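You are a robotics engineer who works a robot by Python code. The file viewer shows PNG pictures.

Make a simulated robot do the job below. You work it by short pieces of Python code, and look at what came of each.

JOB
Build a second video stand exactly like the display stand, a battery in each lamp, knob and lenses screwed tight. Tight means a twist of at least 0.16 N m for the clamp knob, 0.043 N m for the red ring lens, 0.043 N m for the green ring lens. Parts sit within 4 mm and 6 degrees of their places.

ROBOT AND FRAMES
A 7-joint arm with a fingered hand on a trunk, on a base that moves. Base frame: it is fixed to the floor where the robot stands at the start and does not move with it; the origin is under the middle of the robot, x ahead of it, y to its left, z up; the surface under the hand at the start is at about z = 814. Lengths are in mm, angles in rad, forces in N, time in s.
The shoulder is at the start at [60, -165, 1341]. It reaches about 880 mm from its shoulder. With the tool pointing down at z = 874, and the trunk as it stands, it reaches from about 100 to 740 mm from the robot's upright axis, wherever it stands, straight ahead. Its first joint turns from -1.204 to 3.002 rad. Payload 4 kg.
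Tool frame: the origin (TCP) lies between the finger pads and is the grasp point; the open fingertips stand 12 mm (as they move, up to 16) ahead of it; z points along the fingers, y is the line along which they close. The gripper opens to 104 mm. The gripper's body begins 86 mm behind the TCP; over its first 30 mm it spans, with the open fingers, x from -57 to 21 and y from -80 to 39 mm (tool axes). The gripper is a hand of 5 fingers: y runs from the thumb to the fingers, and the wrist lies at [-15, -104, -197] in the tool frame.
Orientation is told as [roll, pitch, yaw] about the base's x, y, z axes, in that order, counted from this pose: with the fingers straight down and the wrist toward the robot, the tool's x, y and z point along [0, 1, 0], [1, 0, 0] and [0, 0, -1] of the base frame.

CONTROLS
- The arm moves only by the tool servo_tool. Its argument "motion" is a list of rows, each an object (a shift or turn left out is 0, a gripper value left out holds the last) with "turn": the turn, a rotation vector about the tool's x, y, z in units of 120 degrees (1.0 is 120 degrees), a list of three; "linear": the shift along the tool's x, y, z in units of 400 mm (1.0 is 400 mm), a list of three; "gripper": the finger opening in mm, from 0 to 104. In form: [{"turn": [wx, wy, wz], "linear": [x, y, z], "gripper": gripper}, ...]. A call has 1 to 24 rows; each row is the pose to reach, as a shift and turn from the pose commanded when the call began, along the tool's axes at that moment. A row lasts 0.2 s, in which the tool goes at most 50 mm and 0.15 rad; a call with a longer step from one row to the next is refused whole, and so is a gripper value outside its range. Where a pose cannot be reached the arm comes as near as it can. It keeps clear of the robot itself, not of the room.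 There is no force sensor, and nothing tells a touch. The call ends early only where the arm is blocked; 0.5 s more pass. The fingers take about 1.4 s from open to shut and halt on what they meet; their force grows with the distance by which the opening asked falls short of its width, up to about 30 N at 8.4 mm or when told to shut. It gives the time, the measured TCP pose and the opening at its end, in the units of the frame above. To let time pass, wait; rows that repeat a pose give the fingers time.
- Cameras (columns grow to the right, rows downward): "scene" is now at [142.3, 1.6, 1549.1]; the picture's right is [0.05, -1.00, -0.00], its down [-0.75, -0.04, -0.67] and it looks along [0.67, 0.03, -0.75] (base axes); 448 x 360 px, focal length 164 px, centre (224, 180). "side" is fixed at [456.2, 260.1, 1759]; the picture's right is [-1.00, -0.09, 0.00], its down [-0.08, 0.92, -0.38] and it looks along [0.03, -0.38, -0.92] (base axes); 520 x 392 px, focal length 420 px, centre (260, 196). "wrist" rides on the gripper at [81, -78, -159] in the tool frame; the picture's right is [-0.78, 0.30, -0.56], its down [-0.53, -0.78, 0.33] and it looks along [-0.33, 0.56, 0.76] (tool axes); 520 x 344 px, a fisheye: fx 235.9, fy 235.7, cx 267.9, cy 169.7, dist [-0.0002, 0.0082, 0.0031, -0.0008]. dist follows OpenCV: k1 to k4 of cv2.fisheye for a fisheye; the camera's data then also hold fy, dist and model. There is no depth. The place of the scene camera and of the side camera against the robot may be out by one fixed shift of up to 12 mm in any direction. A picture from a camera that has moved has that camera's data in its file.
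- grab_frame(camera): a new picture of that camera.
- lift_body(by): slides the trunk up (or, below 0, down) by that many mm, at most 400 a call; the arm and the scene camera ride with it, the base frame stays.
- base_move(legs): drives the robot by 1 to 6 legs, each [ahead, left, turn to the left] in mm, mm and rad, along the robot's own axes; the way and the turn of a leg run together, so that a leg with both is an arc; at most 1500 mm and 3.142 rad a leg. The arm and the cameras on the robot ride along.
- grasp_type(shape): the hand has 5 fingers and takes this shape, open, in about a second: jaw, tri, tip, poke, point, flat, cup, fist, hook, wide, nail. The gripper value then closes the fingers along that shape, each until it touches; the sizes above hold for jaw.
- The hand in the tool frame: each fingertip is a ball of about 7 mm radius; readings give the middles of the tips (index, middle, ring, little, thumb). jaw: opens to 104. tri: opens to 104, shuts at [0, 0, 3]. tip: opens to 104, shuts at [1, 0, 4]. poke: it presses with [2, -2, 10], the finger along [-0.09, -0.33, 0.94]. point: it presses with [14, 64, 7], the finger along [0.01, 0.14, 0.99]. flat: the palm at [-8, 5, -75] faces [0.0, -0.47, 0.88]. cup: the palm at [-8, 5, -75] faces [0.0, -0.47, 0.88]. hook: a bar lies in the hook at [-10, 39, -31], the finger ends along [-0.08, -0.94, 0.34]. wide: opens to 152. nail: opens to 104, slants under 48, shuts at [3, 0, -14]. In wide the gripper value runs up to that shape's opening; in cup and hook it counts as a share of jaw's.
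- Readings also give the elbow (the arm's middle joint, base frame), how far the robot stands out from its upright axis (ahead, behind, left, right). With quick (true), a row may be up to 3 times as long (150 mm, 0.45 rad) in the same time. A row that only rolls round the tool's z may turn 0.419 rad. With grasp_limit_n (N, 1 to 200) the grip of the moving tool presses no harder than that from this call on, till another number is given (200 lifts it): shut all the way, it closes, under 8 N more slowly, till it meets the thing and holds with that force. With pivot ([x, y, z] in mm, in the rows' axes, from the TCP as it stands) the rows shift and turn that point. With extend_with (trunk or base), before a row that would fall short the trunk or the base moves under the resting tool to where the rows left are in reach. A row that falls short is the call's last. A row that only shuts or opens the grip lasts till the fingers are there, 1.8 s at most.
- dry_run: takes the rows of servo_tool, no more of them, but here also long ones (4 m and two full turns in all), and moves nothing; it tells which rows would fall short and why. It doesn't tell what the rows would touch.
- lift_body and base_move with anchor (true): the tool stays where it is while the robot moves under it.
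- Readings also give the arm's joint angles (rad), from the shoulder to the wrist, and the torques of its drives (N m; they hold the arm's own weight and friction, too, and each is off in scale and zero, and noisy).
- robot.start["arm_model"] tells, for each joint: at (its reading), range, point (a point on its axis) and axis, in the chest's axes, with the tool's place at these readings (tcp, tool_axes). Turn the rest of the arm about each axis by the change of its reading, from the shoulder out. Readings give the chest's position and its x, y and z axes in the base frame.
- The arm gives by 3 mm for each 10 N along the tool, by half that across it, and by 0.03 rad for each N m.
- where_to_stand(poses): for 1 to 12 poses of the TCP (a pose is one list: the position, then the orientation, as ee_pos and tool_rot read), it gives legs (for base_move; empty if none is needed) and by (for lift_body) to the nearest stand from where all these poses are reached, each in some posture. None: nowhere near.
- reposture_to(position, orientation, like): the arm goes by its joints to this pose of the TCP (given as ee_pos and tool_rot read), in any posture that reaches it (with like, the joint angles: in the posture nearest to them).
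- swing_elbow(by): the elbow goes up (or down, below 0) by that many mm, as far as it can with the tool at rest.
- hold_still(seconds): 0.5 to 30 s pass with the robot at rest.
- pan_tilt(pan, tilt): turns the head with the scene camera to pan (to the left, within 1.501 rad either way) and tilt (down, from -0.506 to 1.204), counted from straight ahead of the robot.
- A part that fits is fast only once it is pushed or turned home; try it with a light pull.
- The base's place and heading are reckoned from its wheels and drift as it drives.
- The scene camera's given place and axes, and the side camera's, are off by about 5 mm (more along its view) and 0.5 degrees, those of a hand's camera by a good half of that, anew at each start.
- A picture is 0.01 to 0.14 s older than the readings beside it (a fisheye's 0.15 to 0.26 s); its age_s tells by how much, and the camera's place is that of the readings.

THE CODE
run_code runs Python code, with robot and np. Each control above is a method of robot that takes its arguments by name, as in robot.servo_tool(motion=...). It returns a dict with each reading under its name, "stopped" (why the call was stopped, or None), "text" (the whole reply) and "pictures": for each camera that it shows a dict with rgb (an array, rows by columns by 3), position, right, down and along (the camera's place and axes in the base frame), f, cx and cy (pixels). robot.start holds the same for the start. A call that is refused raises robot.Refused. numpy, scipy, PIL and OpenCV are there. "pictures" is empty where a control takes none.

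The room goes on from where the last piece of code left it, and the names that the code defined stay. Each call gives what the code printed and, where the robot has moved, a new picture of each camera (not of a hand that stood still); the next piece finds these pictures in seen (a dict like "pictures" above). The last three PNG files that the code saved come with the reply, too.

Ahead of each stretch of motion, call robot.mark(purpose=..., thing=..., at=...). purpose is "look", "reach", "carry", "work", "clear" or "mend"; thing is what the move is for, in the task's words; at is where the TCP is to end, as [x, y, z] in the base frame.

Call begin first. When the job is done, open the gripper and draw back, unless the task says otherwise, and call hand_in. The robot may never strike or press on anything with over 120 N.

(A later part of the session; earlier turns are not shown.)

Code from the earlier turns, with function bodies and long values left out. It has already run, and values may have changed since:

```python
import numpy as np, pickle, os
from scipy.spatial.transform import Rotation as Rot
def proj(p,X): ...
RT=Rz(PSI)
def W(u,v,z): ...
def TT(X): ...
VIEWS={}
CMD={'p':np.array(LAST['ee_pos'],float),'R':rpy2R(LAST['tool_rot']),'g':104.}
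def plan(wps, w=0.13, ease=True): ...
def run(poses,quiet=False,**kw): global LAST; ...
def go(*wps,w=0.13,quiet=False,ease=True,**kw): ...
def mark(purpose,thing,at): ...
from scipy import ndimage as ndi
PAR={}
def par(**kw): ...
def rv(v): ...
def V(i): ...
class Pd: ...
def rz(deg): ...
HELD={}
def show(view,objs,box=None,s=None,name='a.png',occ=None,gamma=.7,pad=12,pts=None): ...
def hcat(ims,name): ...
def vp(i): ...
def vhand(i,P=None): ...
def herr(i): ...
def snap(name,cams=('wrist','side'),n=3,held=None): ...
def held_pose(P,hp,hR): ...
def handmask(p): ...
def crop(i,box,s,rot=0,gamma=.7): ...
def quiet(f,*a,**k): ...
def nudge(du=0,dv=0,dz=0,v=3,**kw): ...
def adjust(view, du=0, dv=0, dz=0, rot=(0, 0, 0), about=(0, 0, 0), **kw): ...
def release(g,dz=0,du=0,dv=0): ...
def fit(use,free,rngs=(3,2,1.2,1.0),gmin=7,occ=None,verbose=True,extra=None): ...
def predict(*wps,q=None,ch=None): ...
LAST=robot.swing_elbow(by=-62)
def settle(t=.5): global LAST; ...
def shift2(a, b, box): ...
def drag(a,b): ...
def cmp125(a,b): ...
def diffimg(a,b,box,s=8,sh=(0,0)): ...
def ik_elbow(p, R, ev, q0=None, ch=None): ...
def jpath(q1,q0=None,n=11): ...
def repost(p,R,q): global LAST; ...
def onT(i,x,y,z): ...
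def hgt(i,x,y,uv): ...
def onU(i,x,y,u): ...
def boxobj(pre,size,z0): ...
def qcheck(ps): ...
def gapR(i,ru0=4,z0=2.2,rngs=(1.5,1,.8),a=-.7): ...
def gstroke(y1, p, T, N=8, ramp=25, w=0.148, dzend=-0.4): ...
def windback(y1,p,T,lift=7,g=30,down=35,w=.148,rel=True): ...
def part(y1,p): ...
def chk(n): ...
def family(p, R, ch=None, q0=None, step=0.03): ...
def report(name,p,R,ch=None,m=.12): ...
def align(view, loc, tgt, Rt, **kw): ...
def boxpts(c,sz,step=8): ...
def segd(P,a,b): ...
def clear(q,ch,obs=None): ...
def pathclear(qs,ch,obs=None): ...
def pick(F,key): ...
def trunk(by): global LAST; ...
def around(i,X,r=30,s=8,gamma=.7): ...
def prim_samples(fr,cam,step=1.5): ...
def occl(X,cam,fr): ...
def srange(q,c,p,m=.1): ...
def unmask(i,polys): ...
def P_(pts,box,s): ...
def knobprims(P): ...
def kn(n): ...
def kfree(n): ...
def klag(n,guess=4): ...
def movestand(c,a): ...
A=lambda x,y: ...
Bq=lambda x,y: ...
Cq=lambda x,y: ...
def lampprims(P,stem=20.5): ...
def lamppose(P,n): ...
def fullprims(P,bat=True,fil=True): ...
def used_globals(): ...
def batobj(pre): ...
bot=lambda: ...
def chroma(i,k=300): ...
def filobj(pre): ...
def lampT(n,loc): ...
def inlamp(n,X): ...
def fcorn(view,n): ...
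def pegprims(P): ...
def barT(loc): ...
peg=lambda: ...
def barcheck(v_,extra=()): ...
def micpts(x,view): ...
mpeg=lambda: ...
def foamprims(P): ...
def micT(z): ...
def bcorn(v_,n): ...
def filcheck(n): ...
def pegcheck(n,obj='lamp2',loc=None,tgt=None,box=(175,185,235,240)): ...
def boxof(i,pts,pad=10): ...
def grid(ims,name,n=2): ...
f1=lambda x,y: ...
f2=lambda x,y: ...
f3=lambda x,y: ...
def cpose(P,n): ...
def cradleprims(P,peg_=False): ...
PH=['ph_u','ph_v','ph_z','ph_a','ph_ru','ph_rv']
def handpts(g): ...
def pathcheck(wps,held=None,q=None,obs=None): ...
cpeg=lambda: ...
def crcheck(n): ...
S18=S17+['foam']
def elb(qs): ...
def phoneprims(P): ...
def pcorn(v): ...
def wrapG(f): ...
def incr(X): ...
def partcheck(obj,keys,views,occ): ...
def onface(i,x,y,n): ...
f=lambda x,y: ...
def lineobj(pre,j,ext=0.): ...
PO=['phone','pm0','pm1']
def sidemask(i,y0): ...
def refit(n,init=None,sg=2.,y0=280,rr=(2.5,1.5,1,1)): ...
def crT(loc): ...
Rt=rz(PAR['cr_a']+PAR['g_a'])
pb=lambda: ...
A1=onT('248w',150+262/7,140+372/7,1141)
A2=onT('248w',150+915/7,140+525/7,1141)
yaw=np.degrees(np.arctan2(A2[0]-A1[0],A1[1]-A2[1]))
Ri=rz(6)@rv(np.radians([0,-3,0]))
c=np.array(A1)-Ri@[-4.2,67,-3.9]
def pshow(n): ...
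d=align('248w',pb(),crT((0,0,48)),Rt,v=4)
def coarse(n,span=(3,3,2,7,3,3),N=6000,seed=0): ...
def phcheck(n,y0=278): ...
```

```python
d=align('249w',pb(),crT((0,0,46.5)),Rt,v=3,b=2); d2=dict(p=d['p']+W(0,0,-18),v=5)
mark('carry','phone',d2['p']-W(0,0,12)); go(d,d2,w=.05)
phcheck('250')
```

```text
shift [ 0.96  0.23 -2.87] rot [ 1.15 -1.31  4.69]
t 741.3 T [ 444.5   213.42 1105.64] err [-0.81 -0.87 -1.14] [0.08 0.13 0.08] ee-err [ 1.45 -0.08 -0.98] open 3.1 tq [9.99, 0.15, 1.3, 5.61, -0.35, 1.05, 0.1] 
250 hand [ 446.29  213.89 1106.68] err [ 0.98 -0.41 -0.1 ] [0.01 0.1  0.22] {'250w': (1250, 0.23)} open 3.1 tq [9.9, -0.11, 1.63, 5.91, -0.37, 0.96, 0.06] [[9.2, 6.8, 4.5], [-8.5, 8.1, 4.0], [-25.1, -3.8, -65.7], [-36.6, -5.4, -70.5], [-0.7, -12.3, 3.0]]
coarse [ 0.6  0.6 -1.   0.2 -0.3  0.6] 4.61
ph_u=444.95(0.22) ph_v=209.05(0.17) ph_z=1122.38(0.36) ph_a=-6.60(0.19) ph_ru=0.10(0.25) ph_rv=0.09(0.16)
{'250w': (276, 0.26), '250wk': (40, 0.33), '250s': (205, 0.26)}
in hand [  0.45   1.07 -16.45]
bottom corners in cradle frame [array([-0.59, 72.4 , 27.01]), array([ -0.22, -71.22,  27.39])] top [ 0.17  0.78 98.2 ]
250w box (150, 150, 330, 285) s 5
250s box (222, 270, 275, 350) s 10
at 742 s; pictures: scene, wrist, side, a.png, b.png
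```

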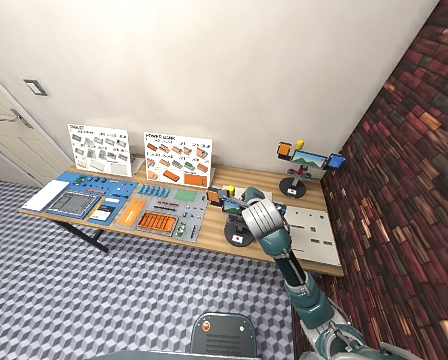

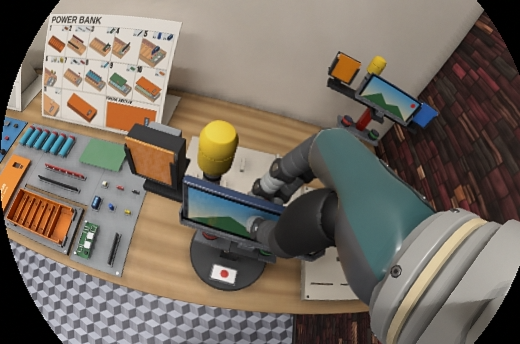

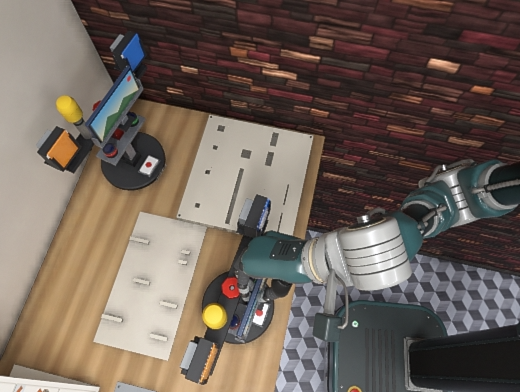

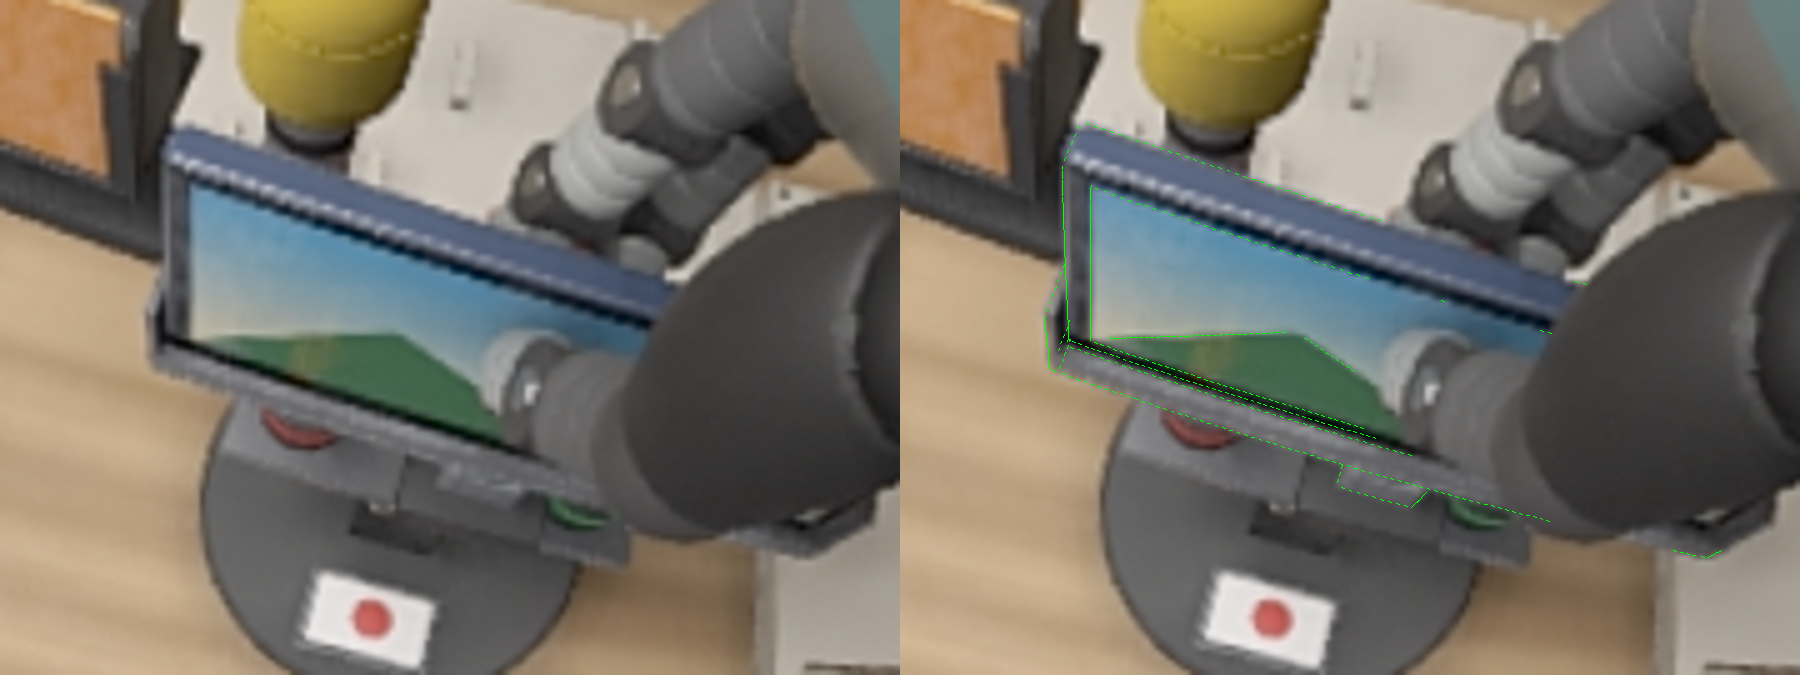

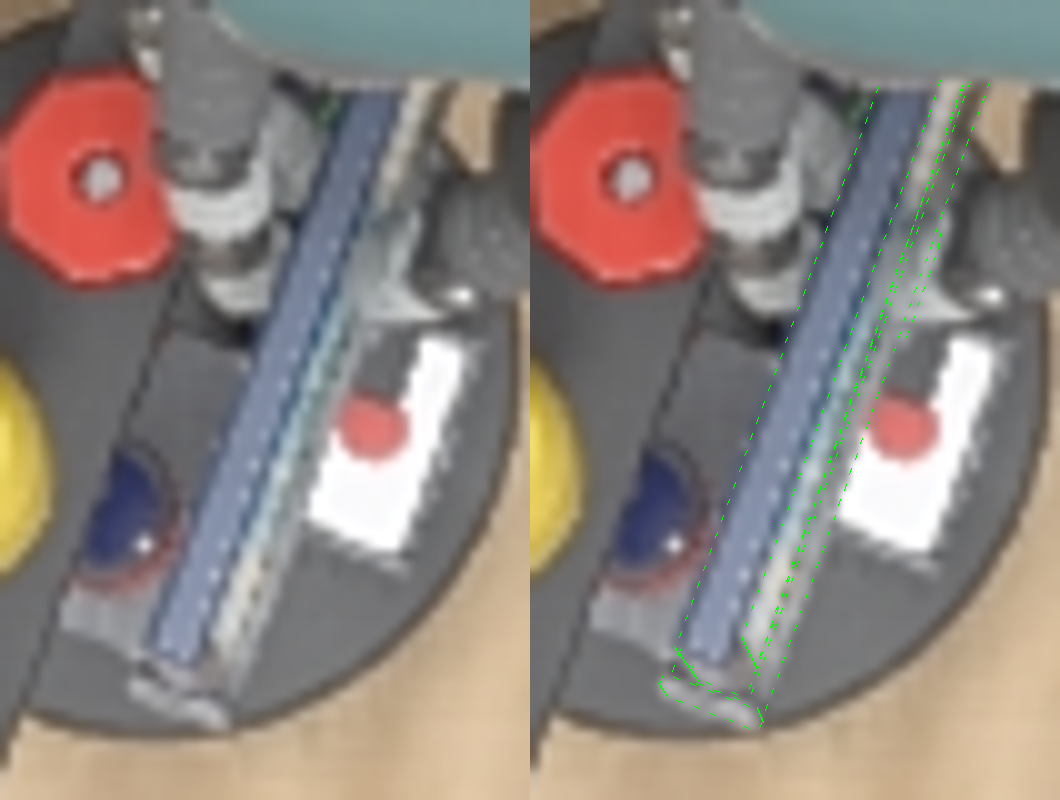

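```python
d=align('250w',pb(),crT((0.05,-0.3,26.2)),Rt,v=1.2); d2=dict(p=d['p']+W(0,0,-6.5),v=1.8)
mark('work','phone',d2['p']-W(0,0,4)); go(d,d2)
phcheck('251')
```

```text
shift [ 0.36 -0.93 -1.  ] rot [-0.11 -0.08 -0.15]
t 743.0 T [ 446.25  212.64 1098.8 ] err [ 0.65 -0.83 -0.47] [0.15 0.19 0.31] ee-err [-0.    0.39  0.23] open 1.7 tq [9.32, 0.71, 1.63, 5.82, -0.47, 1.01, 0.1] 
251 hand [ 445.91  212.96 1099.01] err [ 0.31 -0.5  -0.26] [0.13 0.26 0.35] {'251w': (1309, 0.22)} open 1.7 tq [9.85, 0.12, 1.64, 6.13, -0.44, 0.96, 0.08] [[9.5, 5.9, 5.8], [-8.5, 8.1, 4.0], [-25.1, -3.8, -65.7], [-36.6, -5.4, -70.5], [-0.7, -12.3, 3.0]]
coarse [ 0.5  1.1  0.6 -1.  -1.4  2.3] 4.61
ph_u=444.94(0.25) ph_v=208.30(0.24) ph_z=1115.49(0.41) ph_a=-7.58(0.23) ph_ru=0.11(0.32) ph_rv=1.81(0.17)
{'251w': (275, 0.4), '251wk': (40, 0.37), '251s': (194, 0.28)}
in hand [  0.93   1.44 -17.07]
bottom corners in cradle frame [array([-1.43, 71.66, 20.18]), array([ -3.54, -71.95,  20.56])] top [ 0.22  0.   91.31]
251w box (150, 150, 330, 285) s 5
251s box (222, 270, 275, 350) s 10
at 744 s; pictures: scene, wrist, side, a.png, b.png
```

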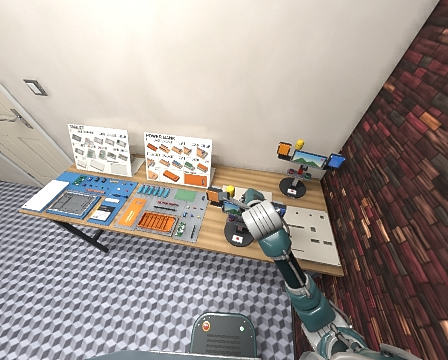

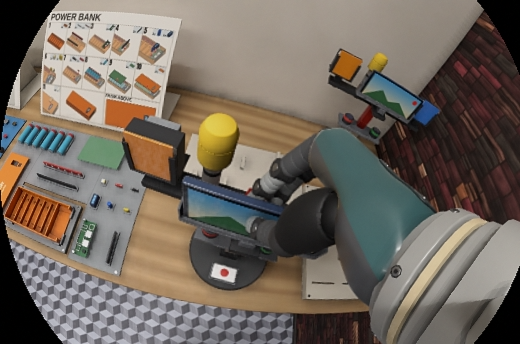

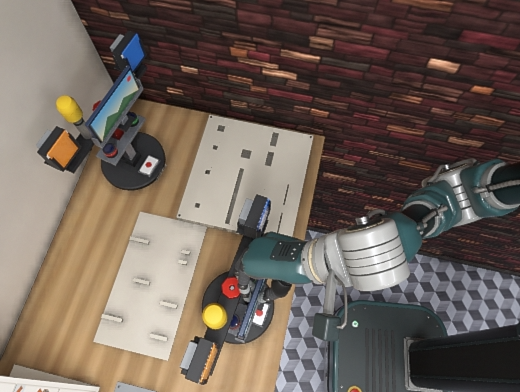

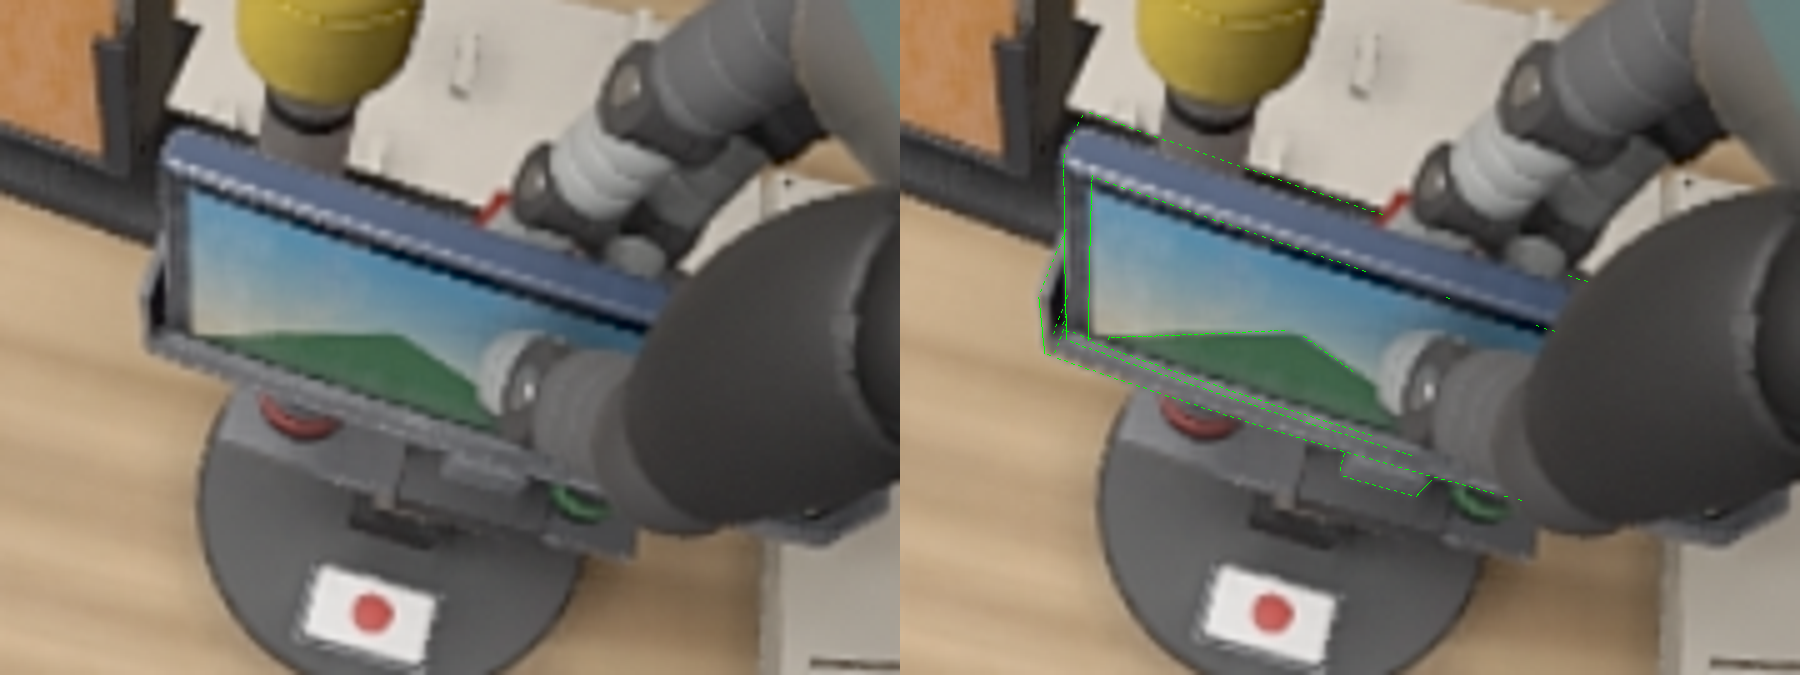

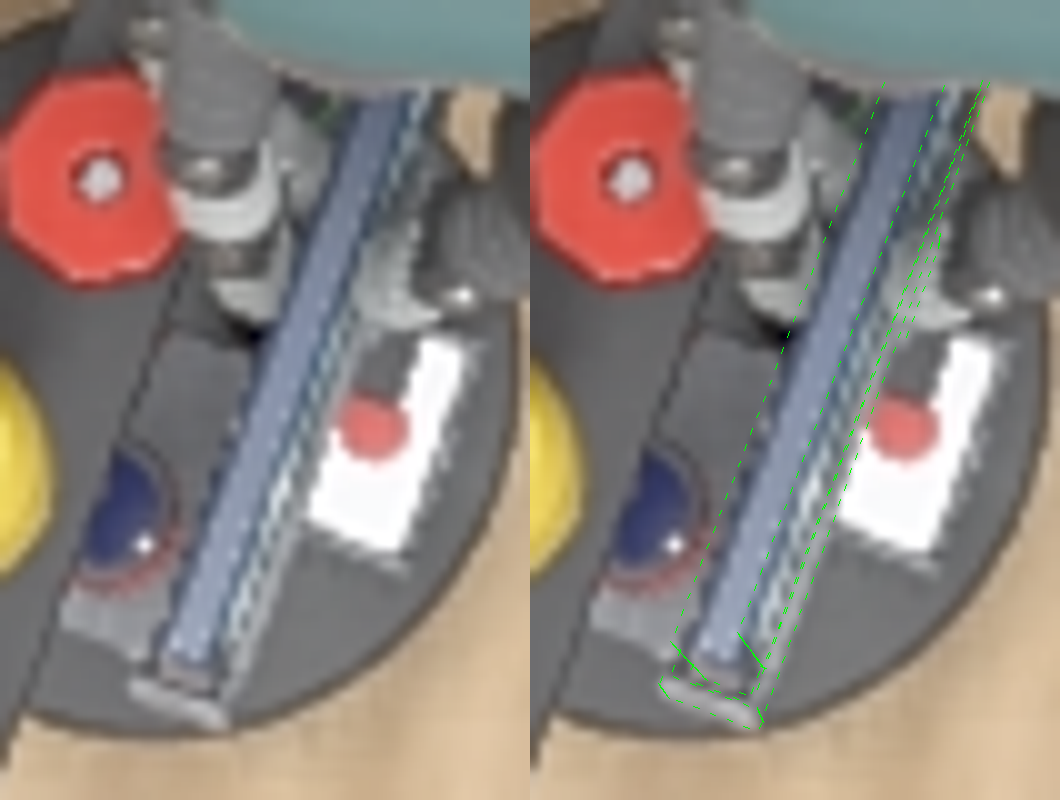

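```python
refit('251',(444.2,208.2,1114.5,-6.7,0,-0.7),1.5,y0=278,rr=(1.5,1,1)); pshow('251')
```

```text
ph_u=443.83(0.22) ph_v=208.27(0.21) ph_z=1114.54(0.37) ph_a=-6.87(0.19) ph_ru=-0.14(0.29) ph_rv=-1.04(0.15)
{'251w': (285, 0.25), '251wk': (40, 0.25), '251s': (198, 0.21)}
in hand [  0.39   0.29 -16.36]
bottom corners in cradle frame [array([ 0.08, 71.16, 18.89]), array([ -0.23, -72.46,  19.87])] top [-0.89 -0.16 90.37]
251w box (150, 150, 330, 285) s 5
251s box (222, 270, 275, 350) s 10
at 744 s; pictures: a.png, b.png
```

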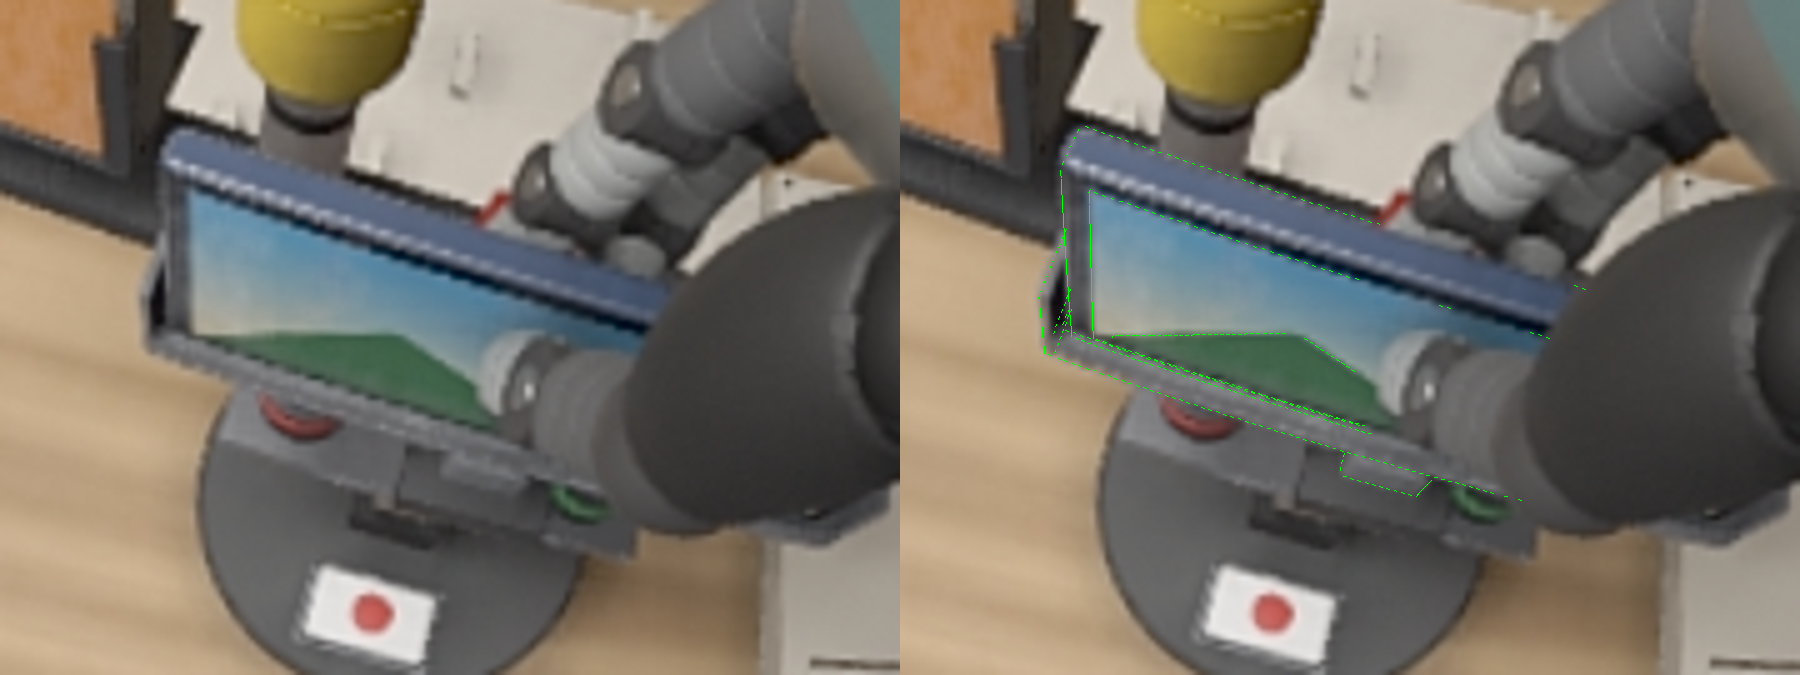

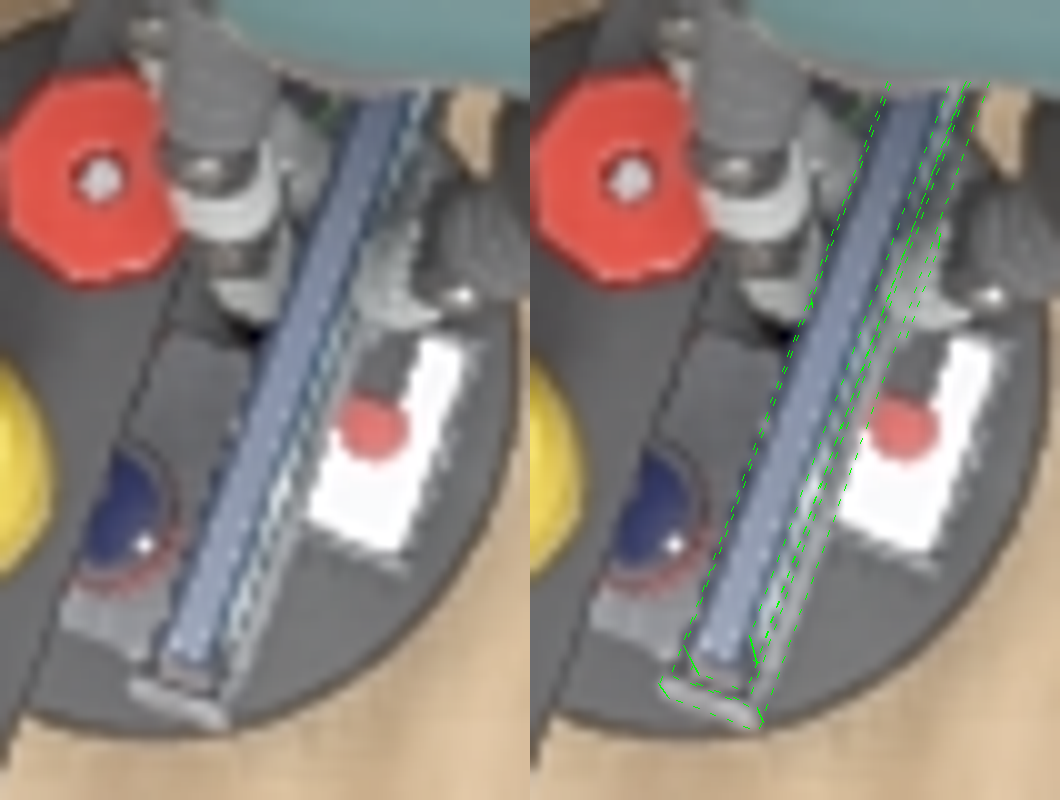

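```python
d=adjust('251w',0.2,0.4,-3.0,rot=(0.2,0.8,0.0),about=pb(),v=1.5); d2=dict(p=d['p']+W(0,0,-5.8),v=1.5)
run(plan([d,d2]),grasp_limit_n=15)
def phcheck(n,y0=278):
    HELD.clear(); settle(); snap(n); i=n+'w'; keep=[PAR[k] for k in PH]
    o,R_=held_pose(PAR,*vhand(i)); a=Rot.from_matrix(R_).as_euler('ZYX',degrees=True)
    par(**{k:(x,1.5) for k,x in zip(PH,(*o,a[0],a[2],a[1]))})
    s=quiet(fit,{i:S18+['dbase']},vp(i),rngs=(4,2.5,1.5,1),occ=['phone'])
    h,R=vhand(i); print(n,'hand',TT(h),'err',*herr(i),s.splitlines()[-1],'open',LAST['opening'],'tq',LAST['joint torques'],LAST['fingertips'])
    refit(n,(*crT((0,0,87.3)),-6.75,0,0),1.5,y0=y0,rr=(2,1.5,1,1)); pshow(n)
phcheck('252')
```

```text
t 744.9 T [ 445.59  214.21 1093.09] err [-0.99  0.54  2.62] [ 0.2  -0.25 -0.09] ee-err [1.05 0.86 4.13] open 3.0 tq [6.35, 1.88, 0.84, 2.76, -0.29, 0.09, -0.03] 
252 hand [ 447.06  213.49 1094.53] err [ 0.48 -0.18  4.06] [ 0.13 -0.25 -0.05] {'252w': (1309, 0.22)} open 3.0 tq [6.85, 1.54, 0.92, 3.11, -0.2, 0.05, -0.05] [[7.7, 6.0, 3.5], [-8.5, 8.1, 4.0], [-25.2, -3.8, -64.3], [-36.6, -5.4, -70.5], [0.0, -10.7, 1.9]]
ph_u=444.85(0.21) ph_v=208.59(0.19) ph_z=1112.13(0.37) ph_a=-7.36(0.20) ph_ru=-0.16(0.27) ph_rv=-0.15(0.16)
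{'252w': (288, 0.31), '252wk': (40, 0.48), '252s': (200, 0.27)}
in hand [  0.88   0.32 -18.37]
bottom corners in cradle frame [array([ 0.56, 71.55, 16.42]), array([ -0.99, -72.06,  17.48])] top [ 0.07  0.26 87.95]
252w box (150, 150, 330, 285) s 5
252s box (222, 270, 275, 350) s 10
at 745 s; pictures: scene, wrist, side, a.png, b.png
```

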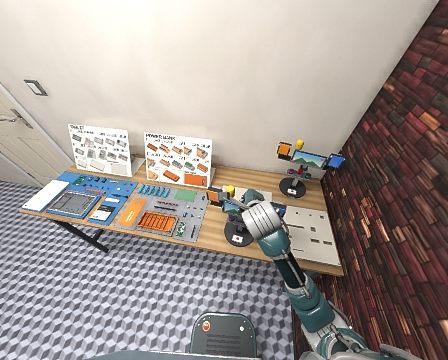

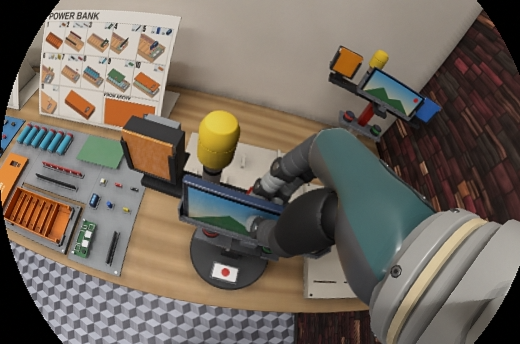

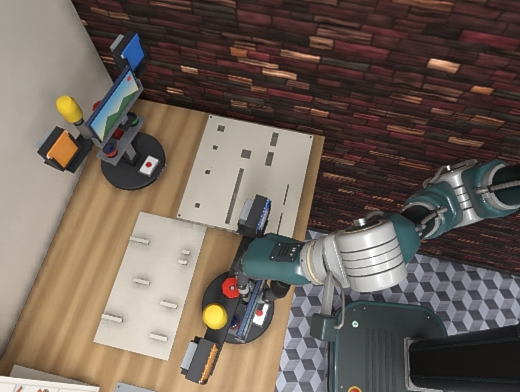

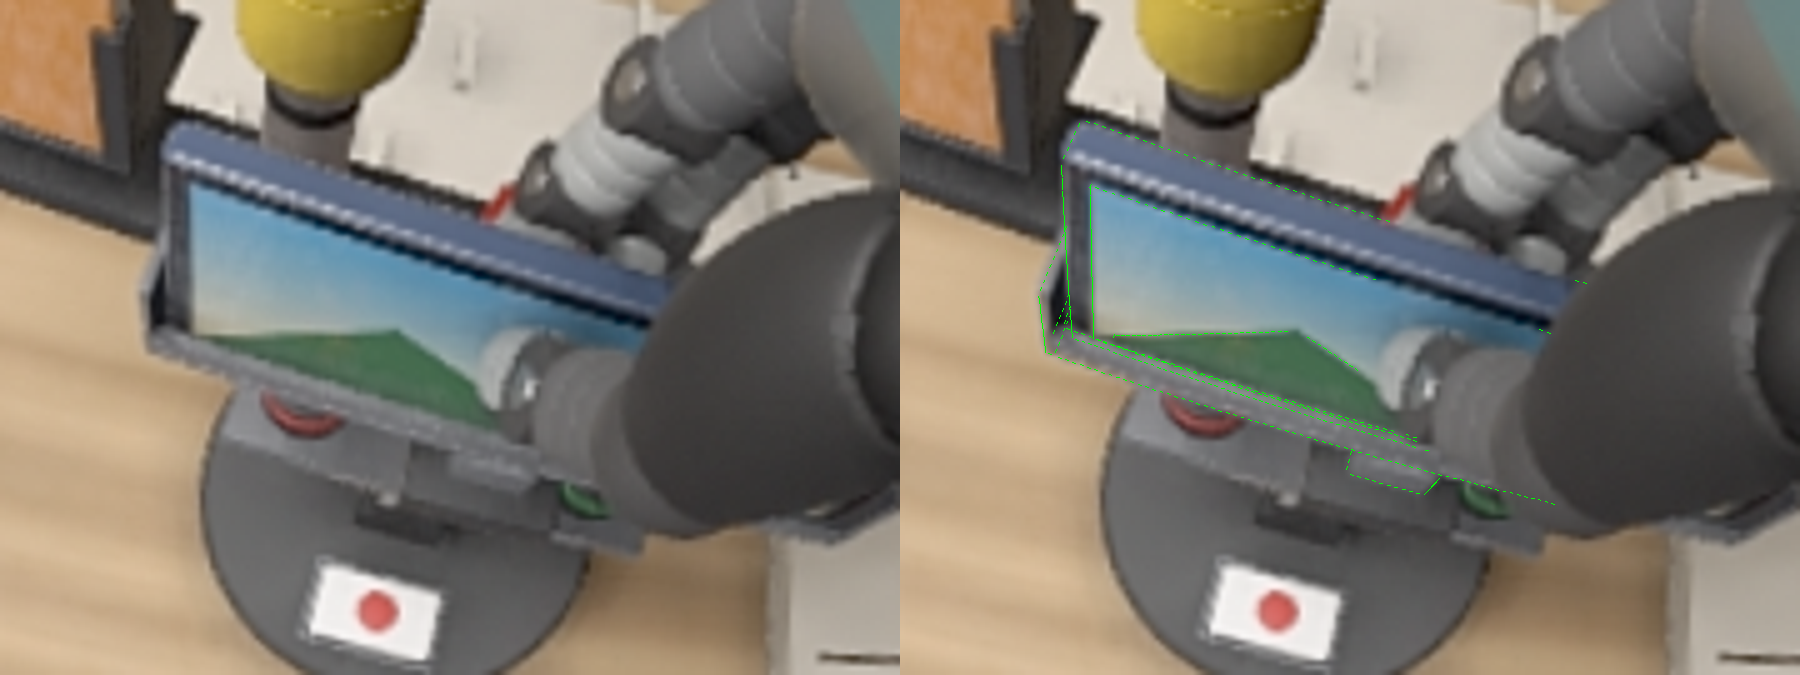

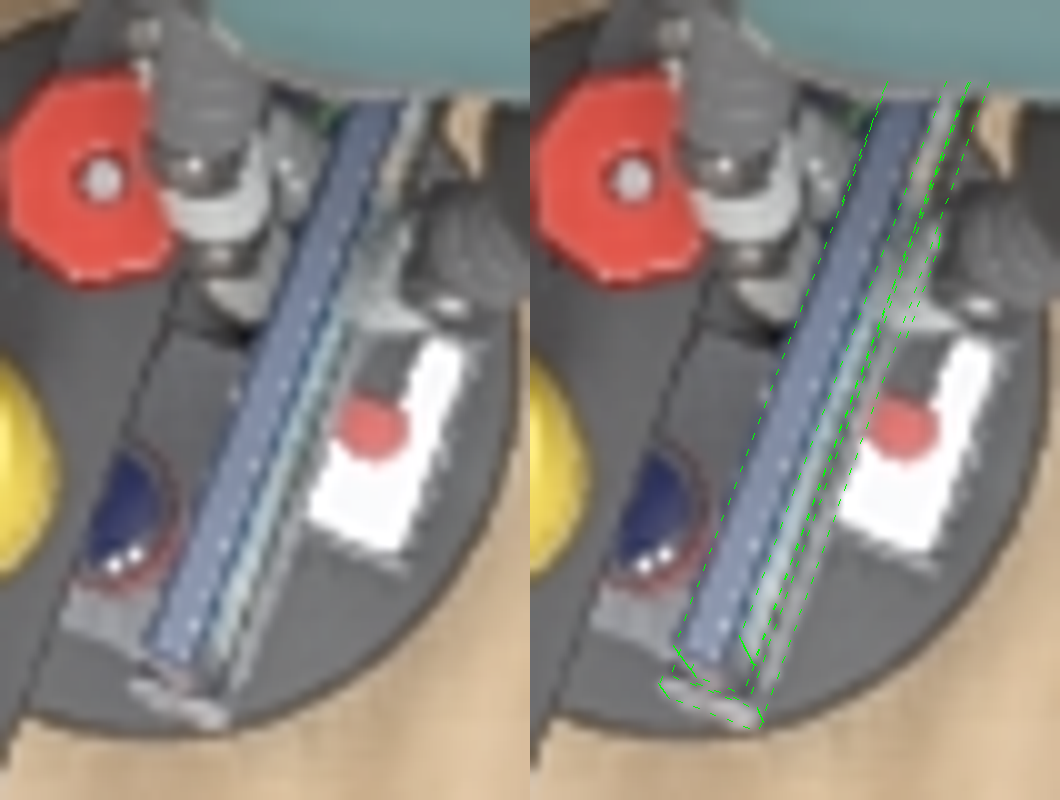

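```python
def tq(n=6):
    T=[];Z=[]
    for _ in range(n):
        r=robot.grab_frame(camera='side')
        if 'joint torques' not in r: return np.array(LAST['joint torques']),TT(LAST['ee_pos'])[2]
        T.append(r['joint torques']); Z.append(TT(r['ee_pos'])[2])
    return np.mean(T,0).round(2),np.round(np.mean(Z),2)
nudge(dz=-2.2,v=1.2,quiet=True); settle(); print('press',TT(CMD['p'])[2].round(1),tq(),LAST['fingertips'])
nudge(dz=5.6,v=2,quiet=True); phcheck('253'); print('unloaded',TT(CMD['p'])[2].round(1),tq())
```

```text
press 1088.3 (array([ 5.3 ,  2.2 ,  0.66,  2.08, -0.03, -0.35, -0.12]), np.float64(1094.2)) [[7.7, 6.0, 3.5], [-8.5, 8.1, 4.0], [-25.2, -3.8, -64.3], [-36.6, -5.4, -70.5], [0.0, -10.7, 1.9]]
253 hand [ 446.92  213.54 1094.85] err [ 0.35 -0.14  0.98] [-0.11 -0.02 -0.06] {'253w': (1329, 0.24)} open 2.7 tq [7.72, 0.86, 1.33, 4.61, -0.37, 0.37, 0.0] [[9.1, 6.0, 3.4], [-9.7, 8.1, 3.3], [-25.2, -3.8, -64.3], [-36.6, -5.4, -70.5], [0.0, -10.7, 1.9]]
ph_u=444.71(0.21) ph_v=208.68(0.19) ph_z=1112.41(0.37) ph_a=-7.33(0.20) ph_ru=-0.37(0.28) ph_rv=-0.25(0.16)
{'253w': (284, 0.33), '253wk': (40, 0.45), '253s': (204, 0.28)}
in hand [  0.81   0.25 -18.33]
bottom corners in cradle frame [array([ 0.48, 71.36, 16.45]), array([ -0.97, -72.24,  18.02])] top [-0.08  0.34 88.23]
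253w box (150, 150, 330, 285) s 5
253s box (222, 270, 275, 350) s 10
unloaded 1093.9 (array([ 7.72,  0.86,  1.33,  4.61, -0.37,  0.37,  0.  ]), np.float64(1094.9))
at 748 s; pictures: scene, wrist, side, a.png, b.png
```

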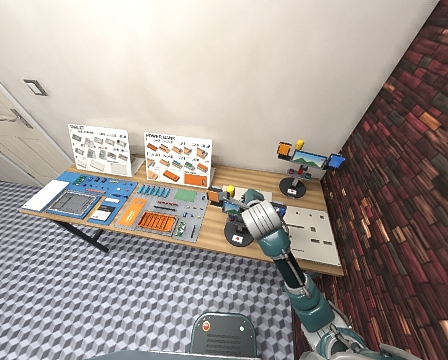

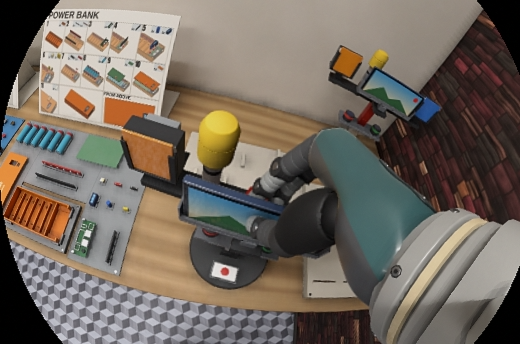

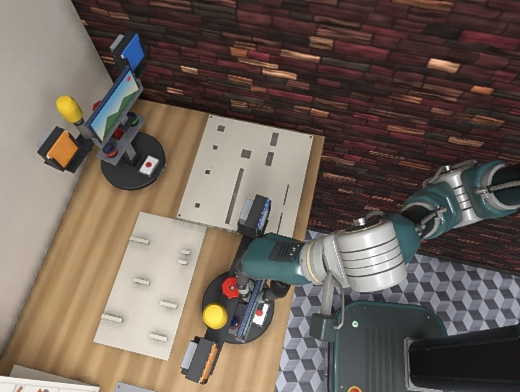

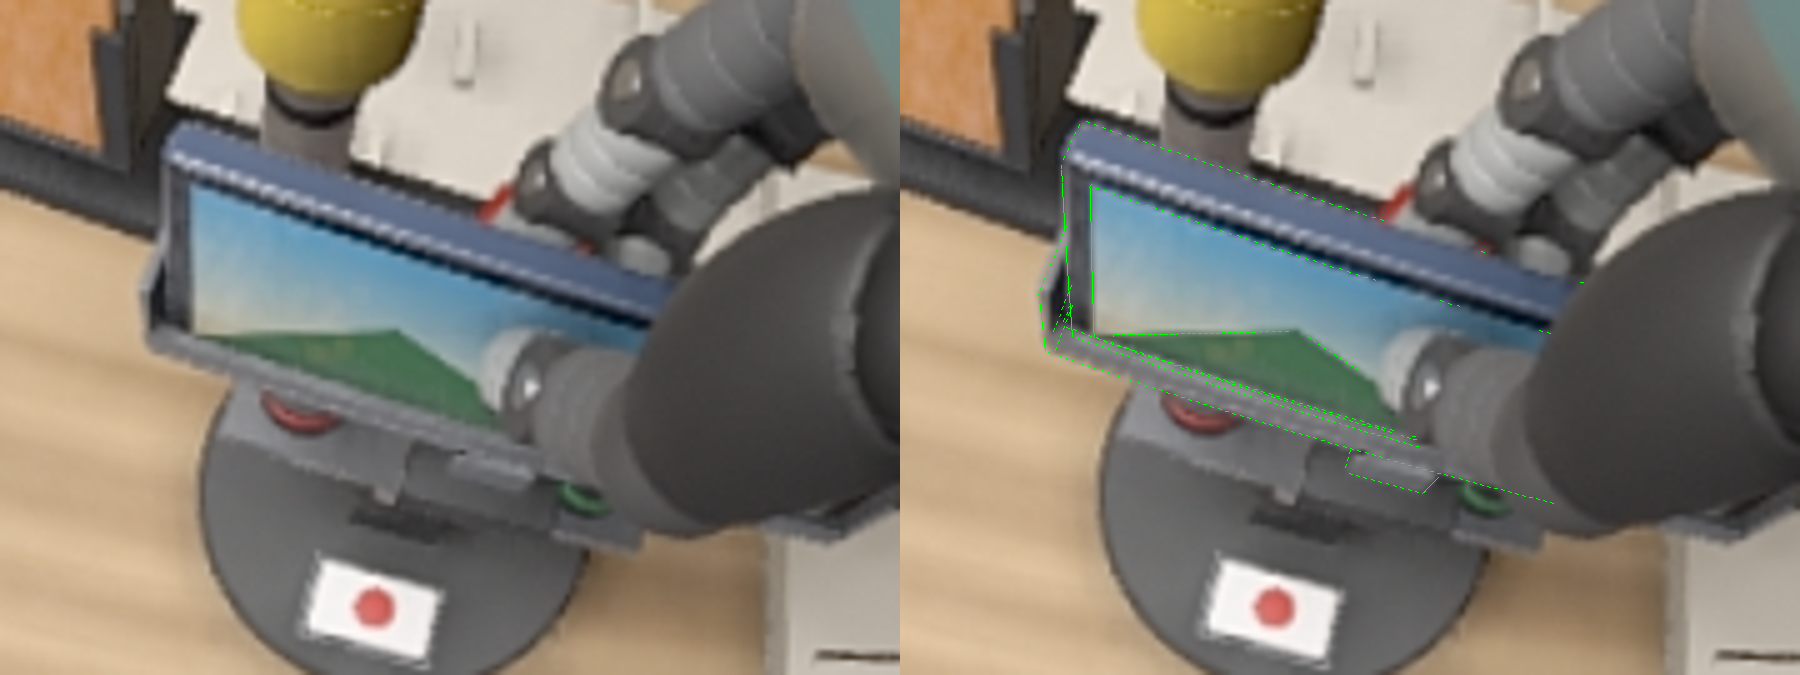

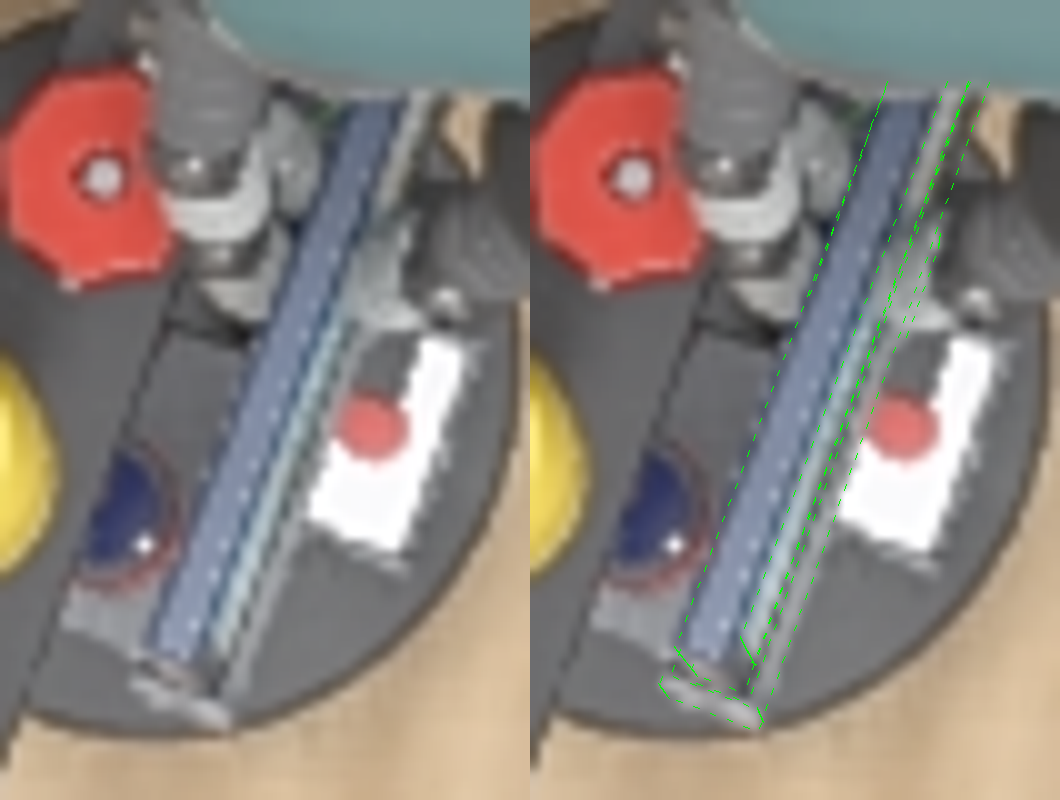

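```python
for dz in(2.0,0.9,0.8):
    nudge(dz=dz,v=1.0,quiet=True); t1=np.array(LAST['joint torques']); settle(); t=(t1+np.array(LAST['joint torques']))/2
    print('cmd',TT(CMD['p'])[2].round(1),'z',TT(LAST['ee_pos'])[2].round(1),t.round(2))
    if t[3]>6.6: break
phcheck('254')
```

```text
cmd 1095.9 z 1094.3 [ 9.57  0.    1.58  5.48 -0.4   0.71  0.06]
cmd 1096.8 z 1096.0 [ 9.82 -0.23  1.58  6.14 -0.41  0.94  0.08]
cmd 1097.6 z 1098.4 [ 9.72 -0.08  1.44  5.94 -0.36  0.9   0.09]
254 hand [ 445.98  213.17 1097.67] err [-0.6  -0.51  0.1 ] [-0.07 -0.09 -0.09] {'254w': (1283, 0.22)} open 2.6 tq [9.66, 0.15, 1.68, 5.93, -0.39, 0.91, 0.06] [[9.1, 6.0, 3.4], [-9.7, 8.1, 3.3], [-25.2, -3.8, -64.3], [-36.6, -5.4, -70.5], [0.0, -10.7, 1.9]]
ph_u=444.45(0.22) ph_v=208.10(0.22) ph_z=1112.89(0.38) ph_a=-7.62(0.19) ph_ru=0.60(0.32) ph_rv=-0.65(0.15)
{'254w': (305, 0.31), '254wk': (40, 0.34), '254s': (196, 0.23)}
in hand [  0.01   0.81 -16.1 ]
bottom corners in cradle frame [array([ 1.17, 71.95, 18.14]), array([ -1.01, -71.66,  17.3 ])] top [-0.27 -0.27 88.72]
254w box (150, 150, 330, 285) s 5
254s box (222, 270, 275, 350) s 10
at 751 s; pictures: scene, wrist, side, a.png, b.png
```

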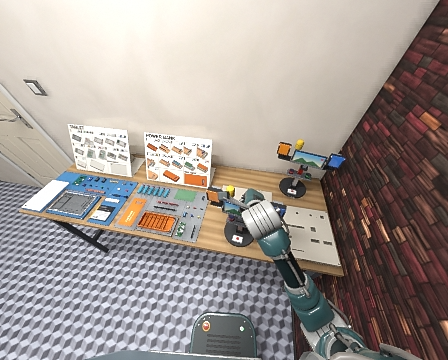

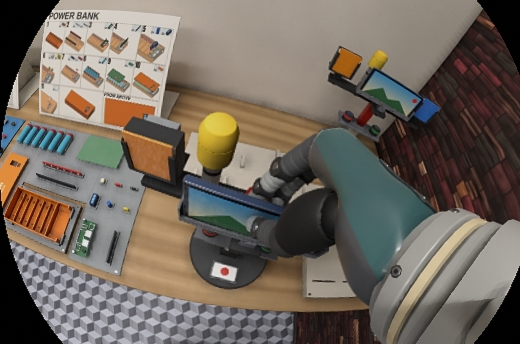

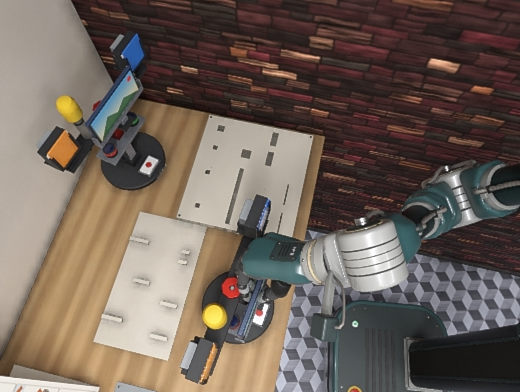

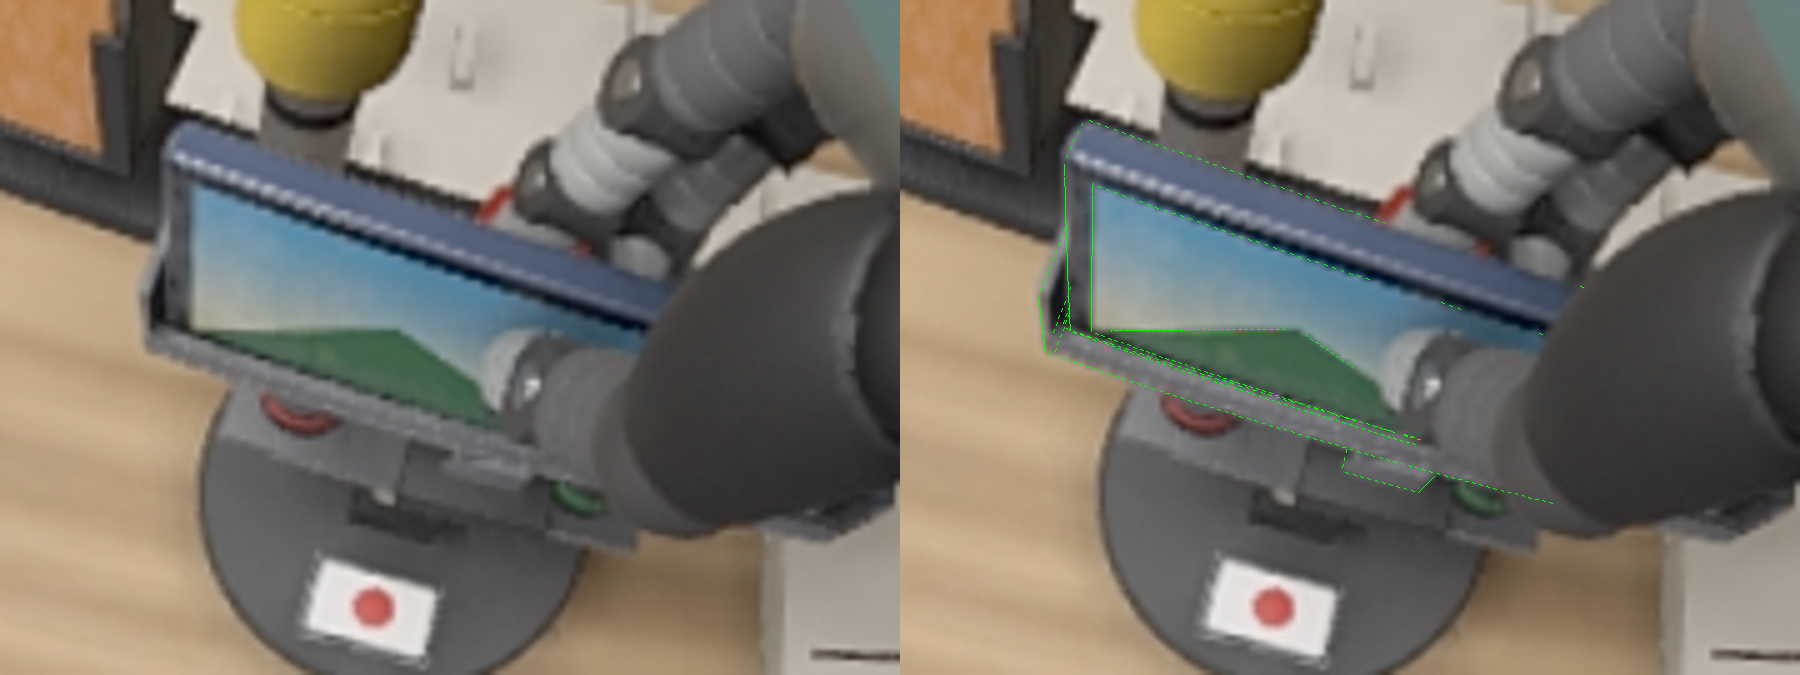

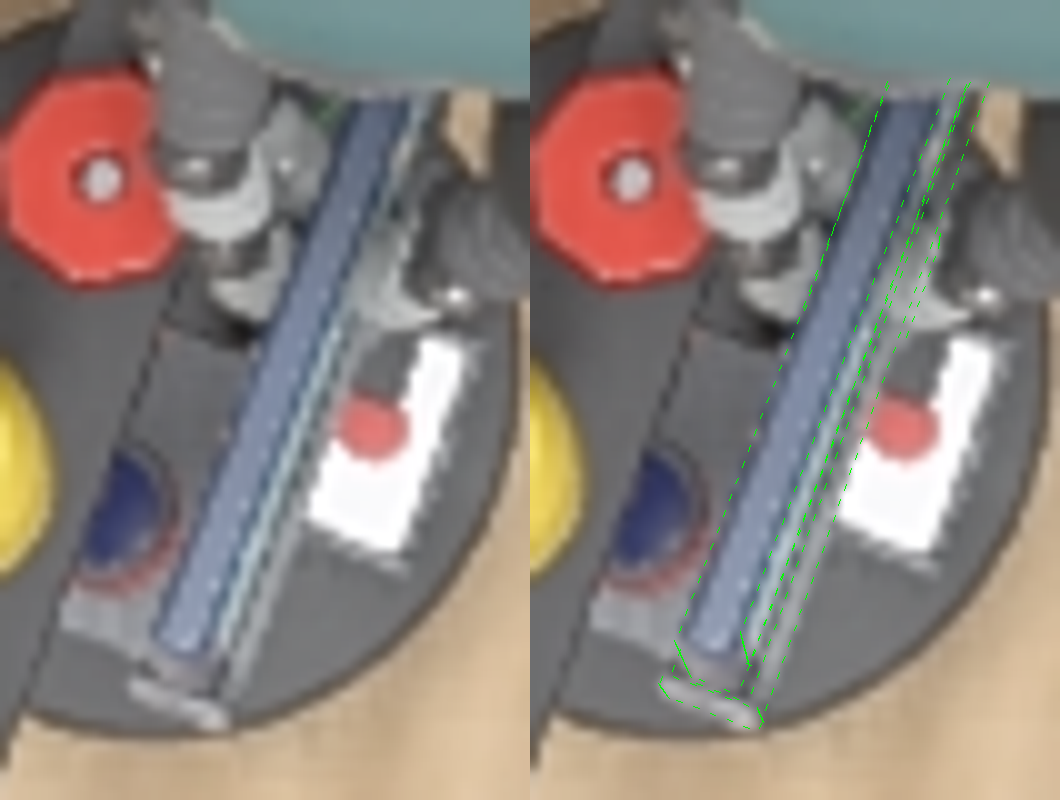

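```python
d=adjust('254w',0.3,0.2,-3.0,rot=(0,0.3,0.5),about=pb(),v=1.2); go(d)
mark('clear','phone',CMD['p'])
run([(CMD['p']+W(0,0,0.7),CMD['R'],0.)],quiet=True,grasp_limit_n=4)
release(24)
phcheck('255')
```

```text
t 752.3 T [ 446.05  213.02 1095.01] err [-1.08 -0.86  0.45] [ 0.1   0.26 -0.12] ee-err [ 0.41 -0.17  1.23] open 2.6 tq [9.79, -0.06, 1.71, 5.38, -0.28, 0.77, 0.03] 
255 hand [ 447.52  213.12 1095.81] err [ 0.4  -0.76  0.54] [-0.03  0.29 -0.04] {'255w': (1272, 0.23)} open 24.0 tq [9.09, 0.32, 1.47, 5.31, -0.31, 0.75, 0.02] [[9.0, 19.4, 3.8], [-9.7, 18.8, 4.5], [-24.8, -7.0, -55.1], [-36.2, -8.7, -61.5], [-0.4, -19.0, 2.8]]
ph_u=444.80(0.20) ph_v=208.28(0.19) ph_z=1111.74(0.36) ph_a=-7.09(0.18) ph_ru=-0.18(0.29) ph_rv=-0.58(0.14)
{'255w': (283, 0.19), '255wk': (41, 0.52), '255s': (208, 0.21)}
in hand [  0.2   -0.59 -16.86]
bottom corners in cradle frame [array([ 0.74, 71.22, 16.02]), array([ -0.12, -72.4 ,  17.11])] top [ 0.05 -0.05 87.56]
255w box (150, 150, 330, 285) s 5
255s box (222, 270, 275, 350) s 10
at 755 s; pictures: scene, wrist, side, a.png, b.png
```

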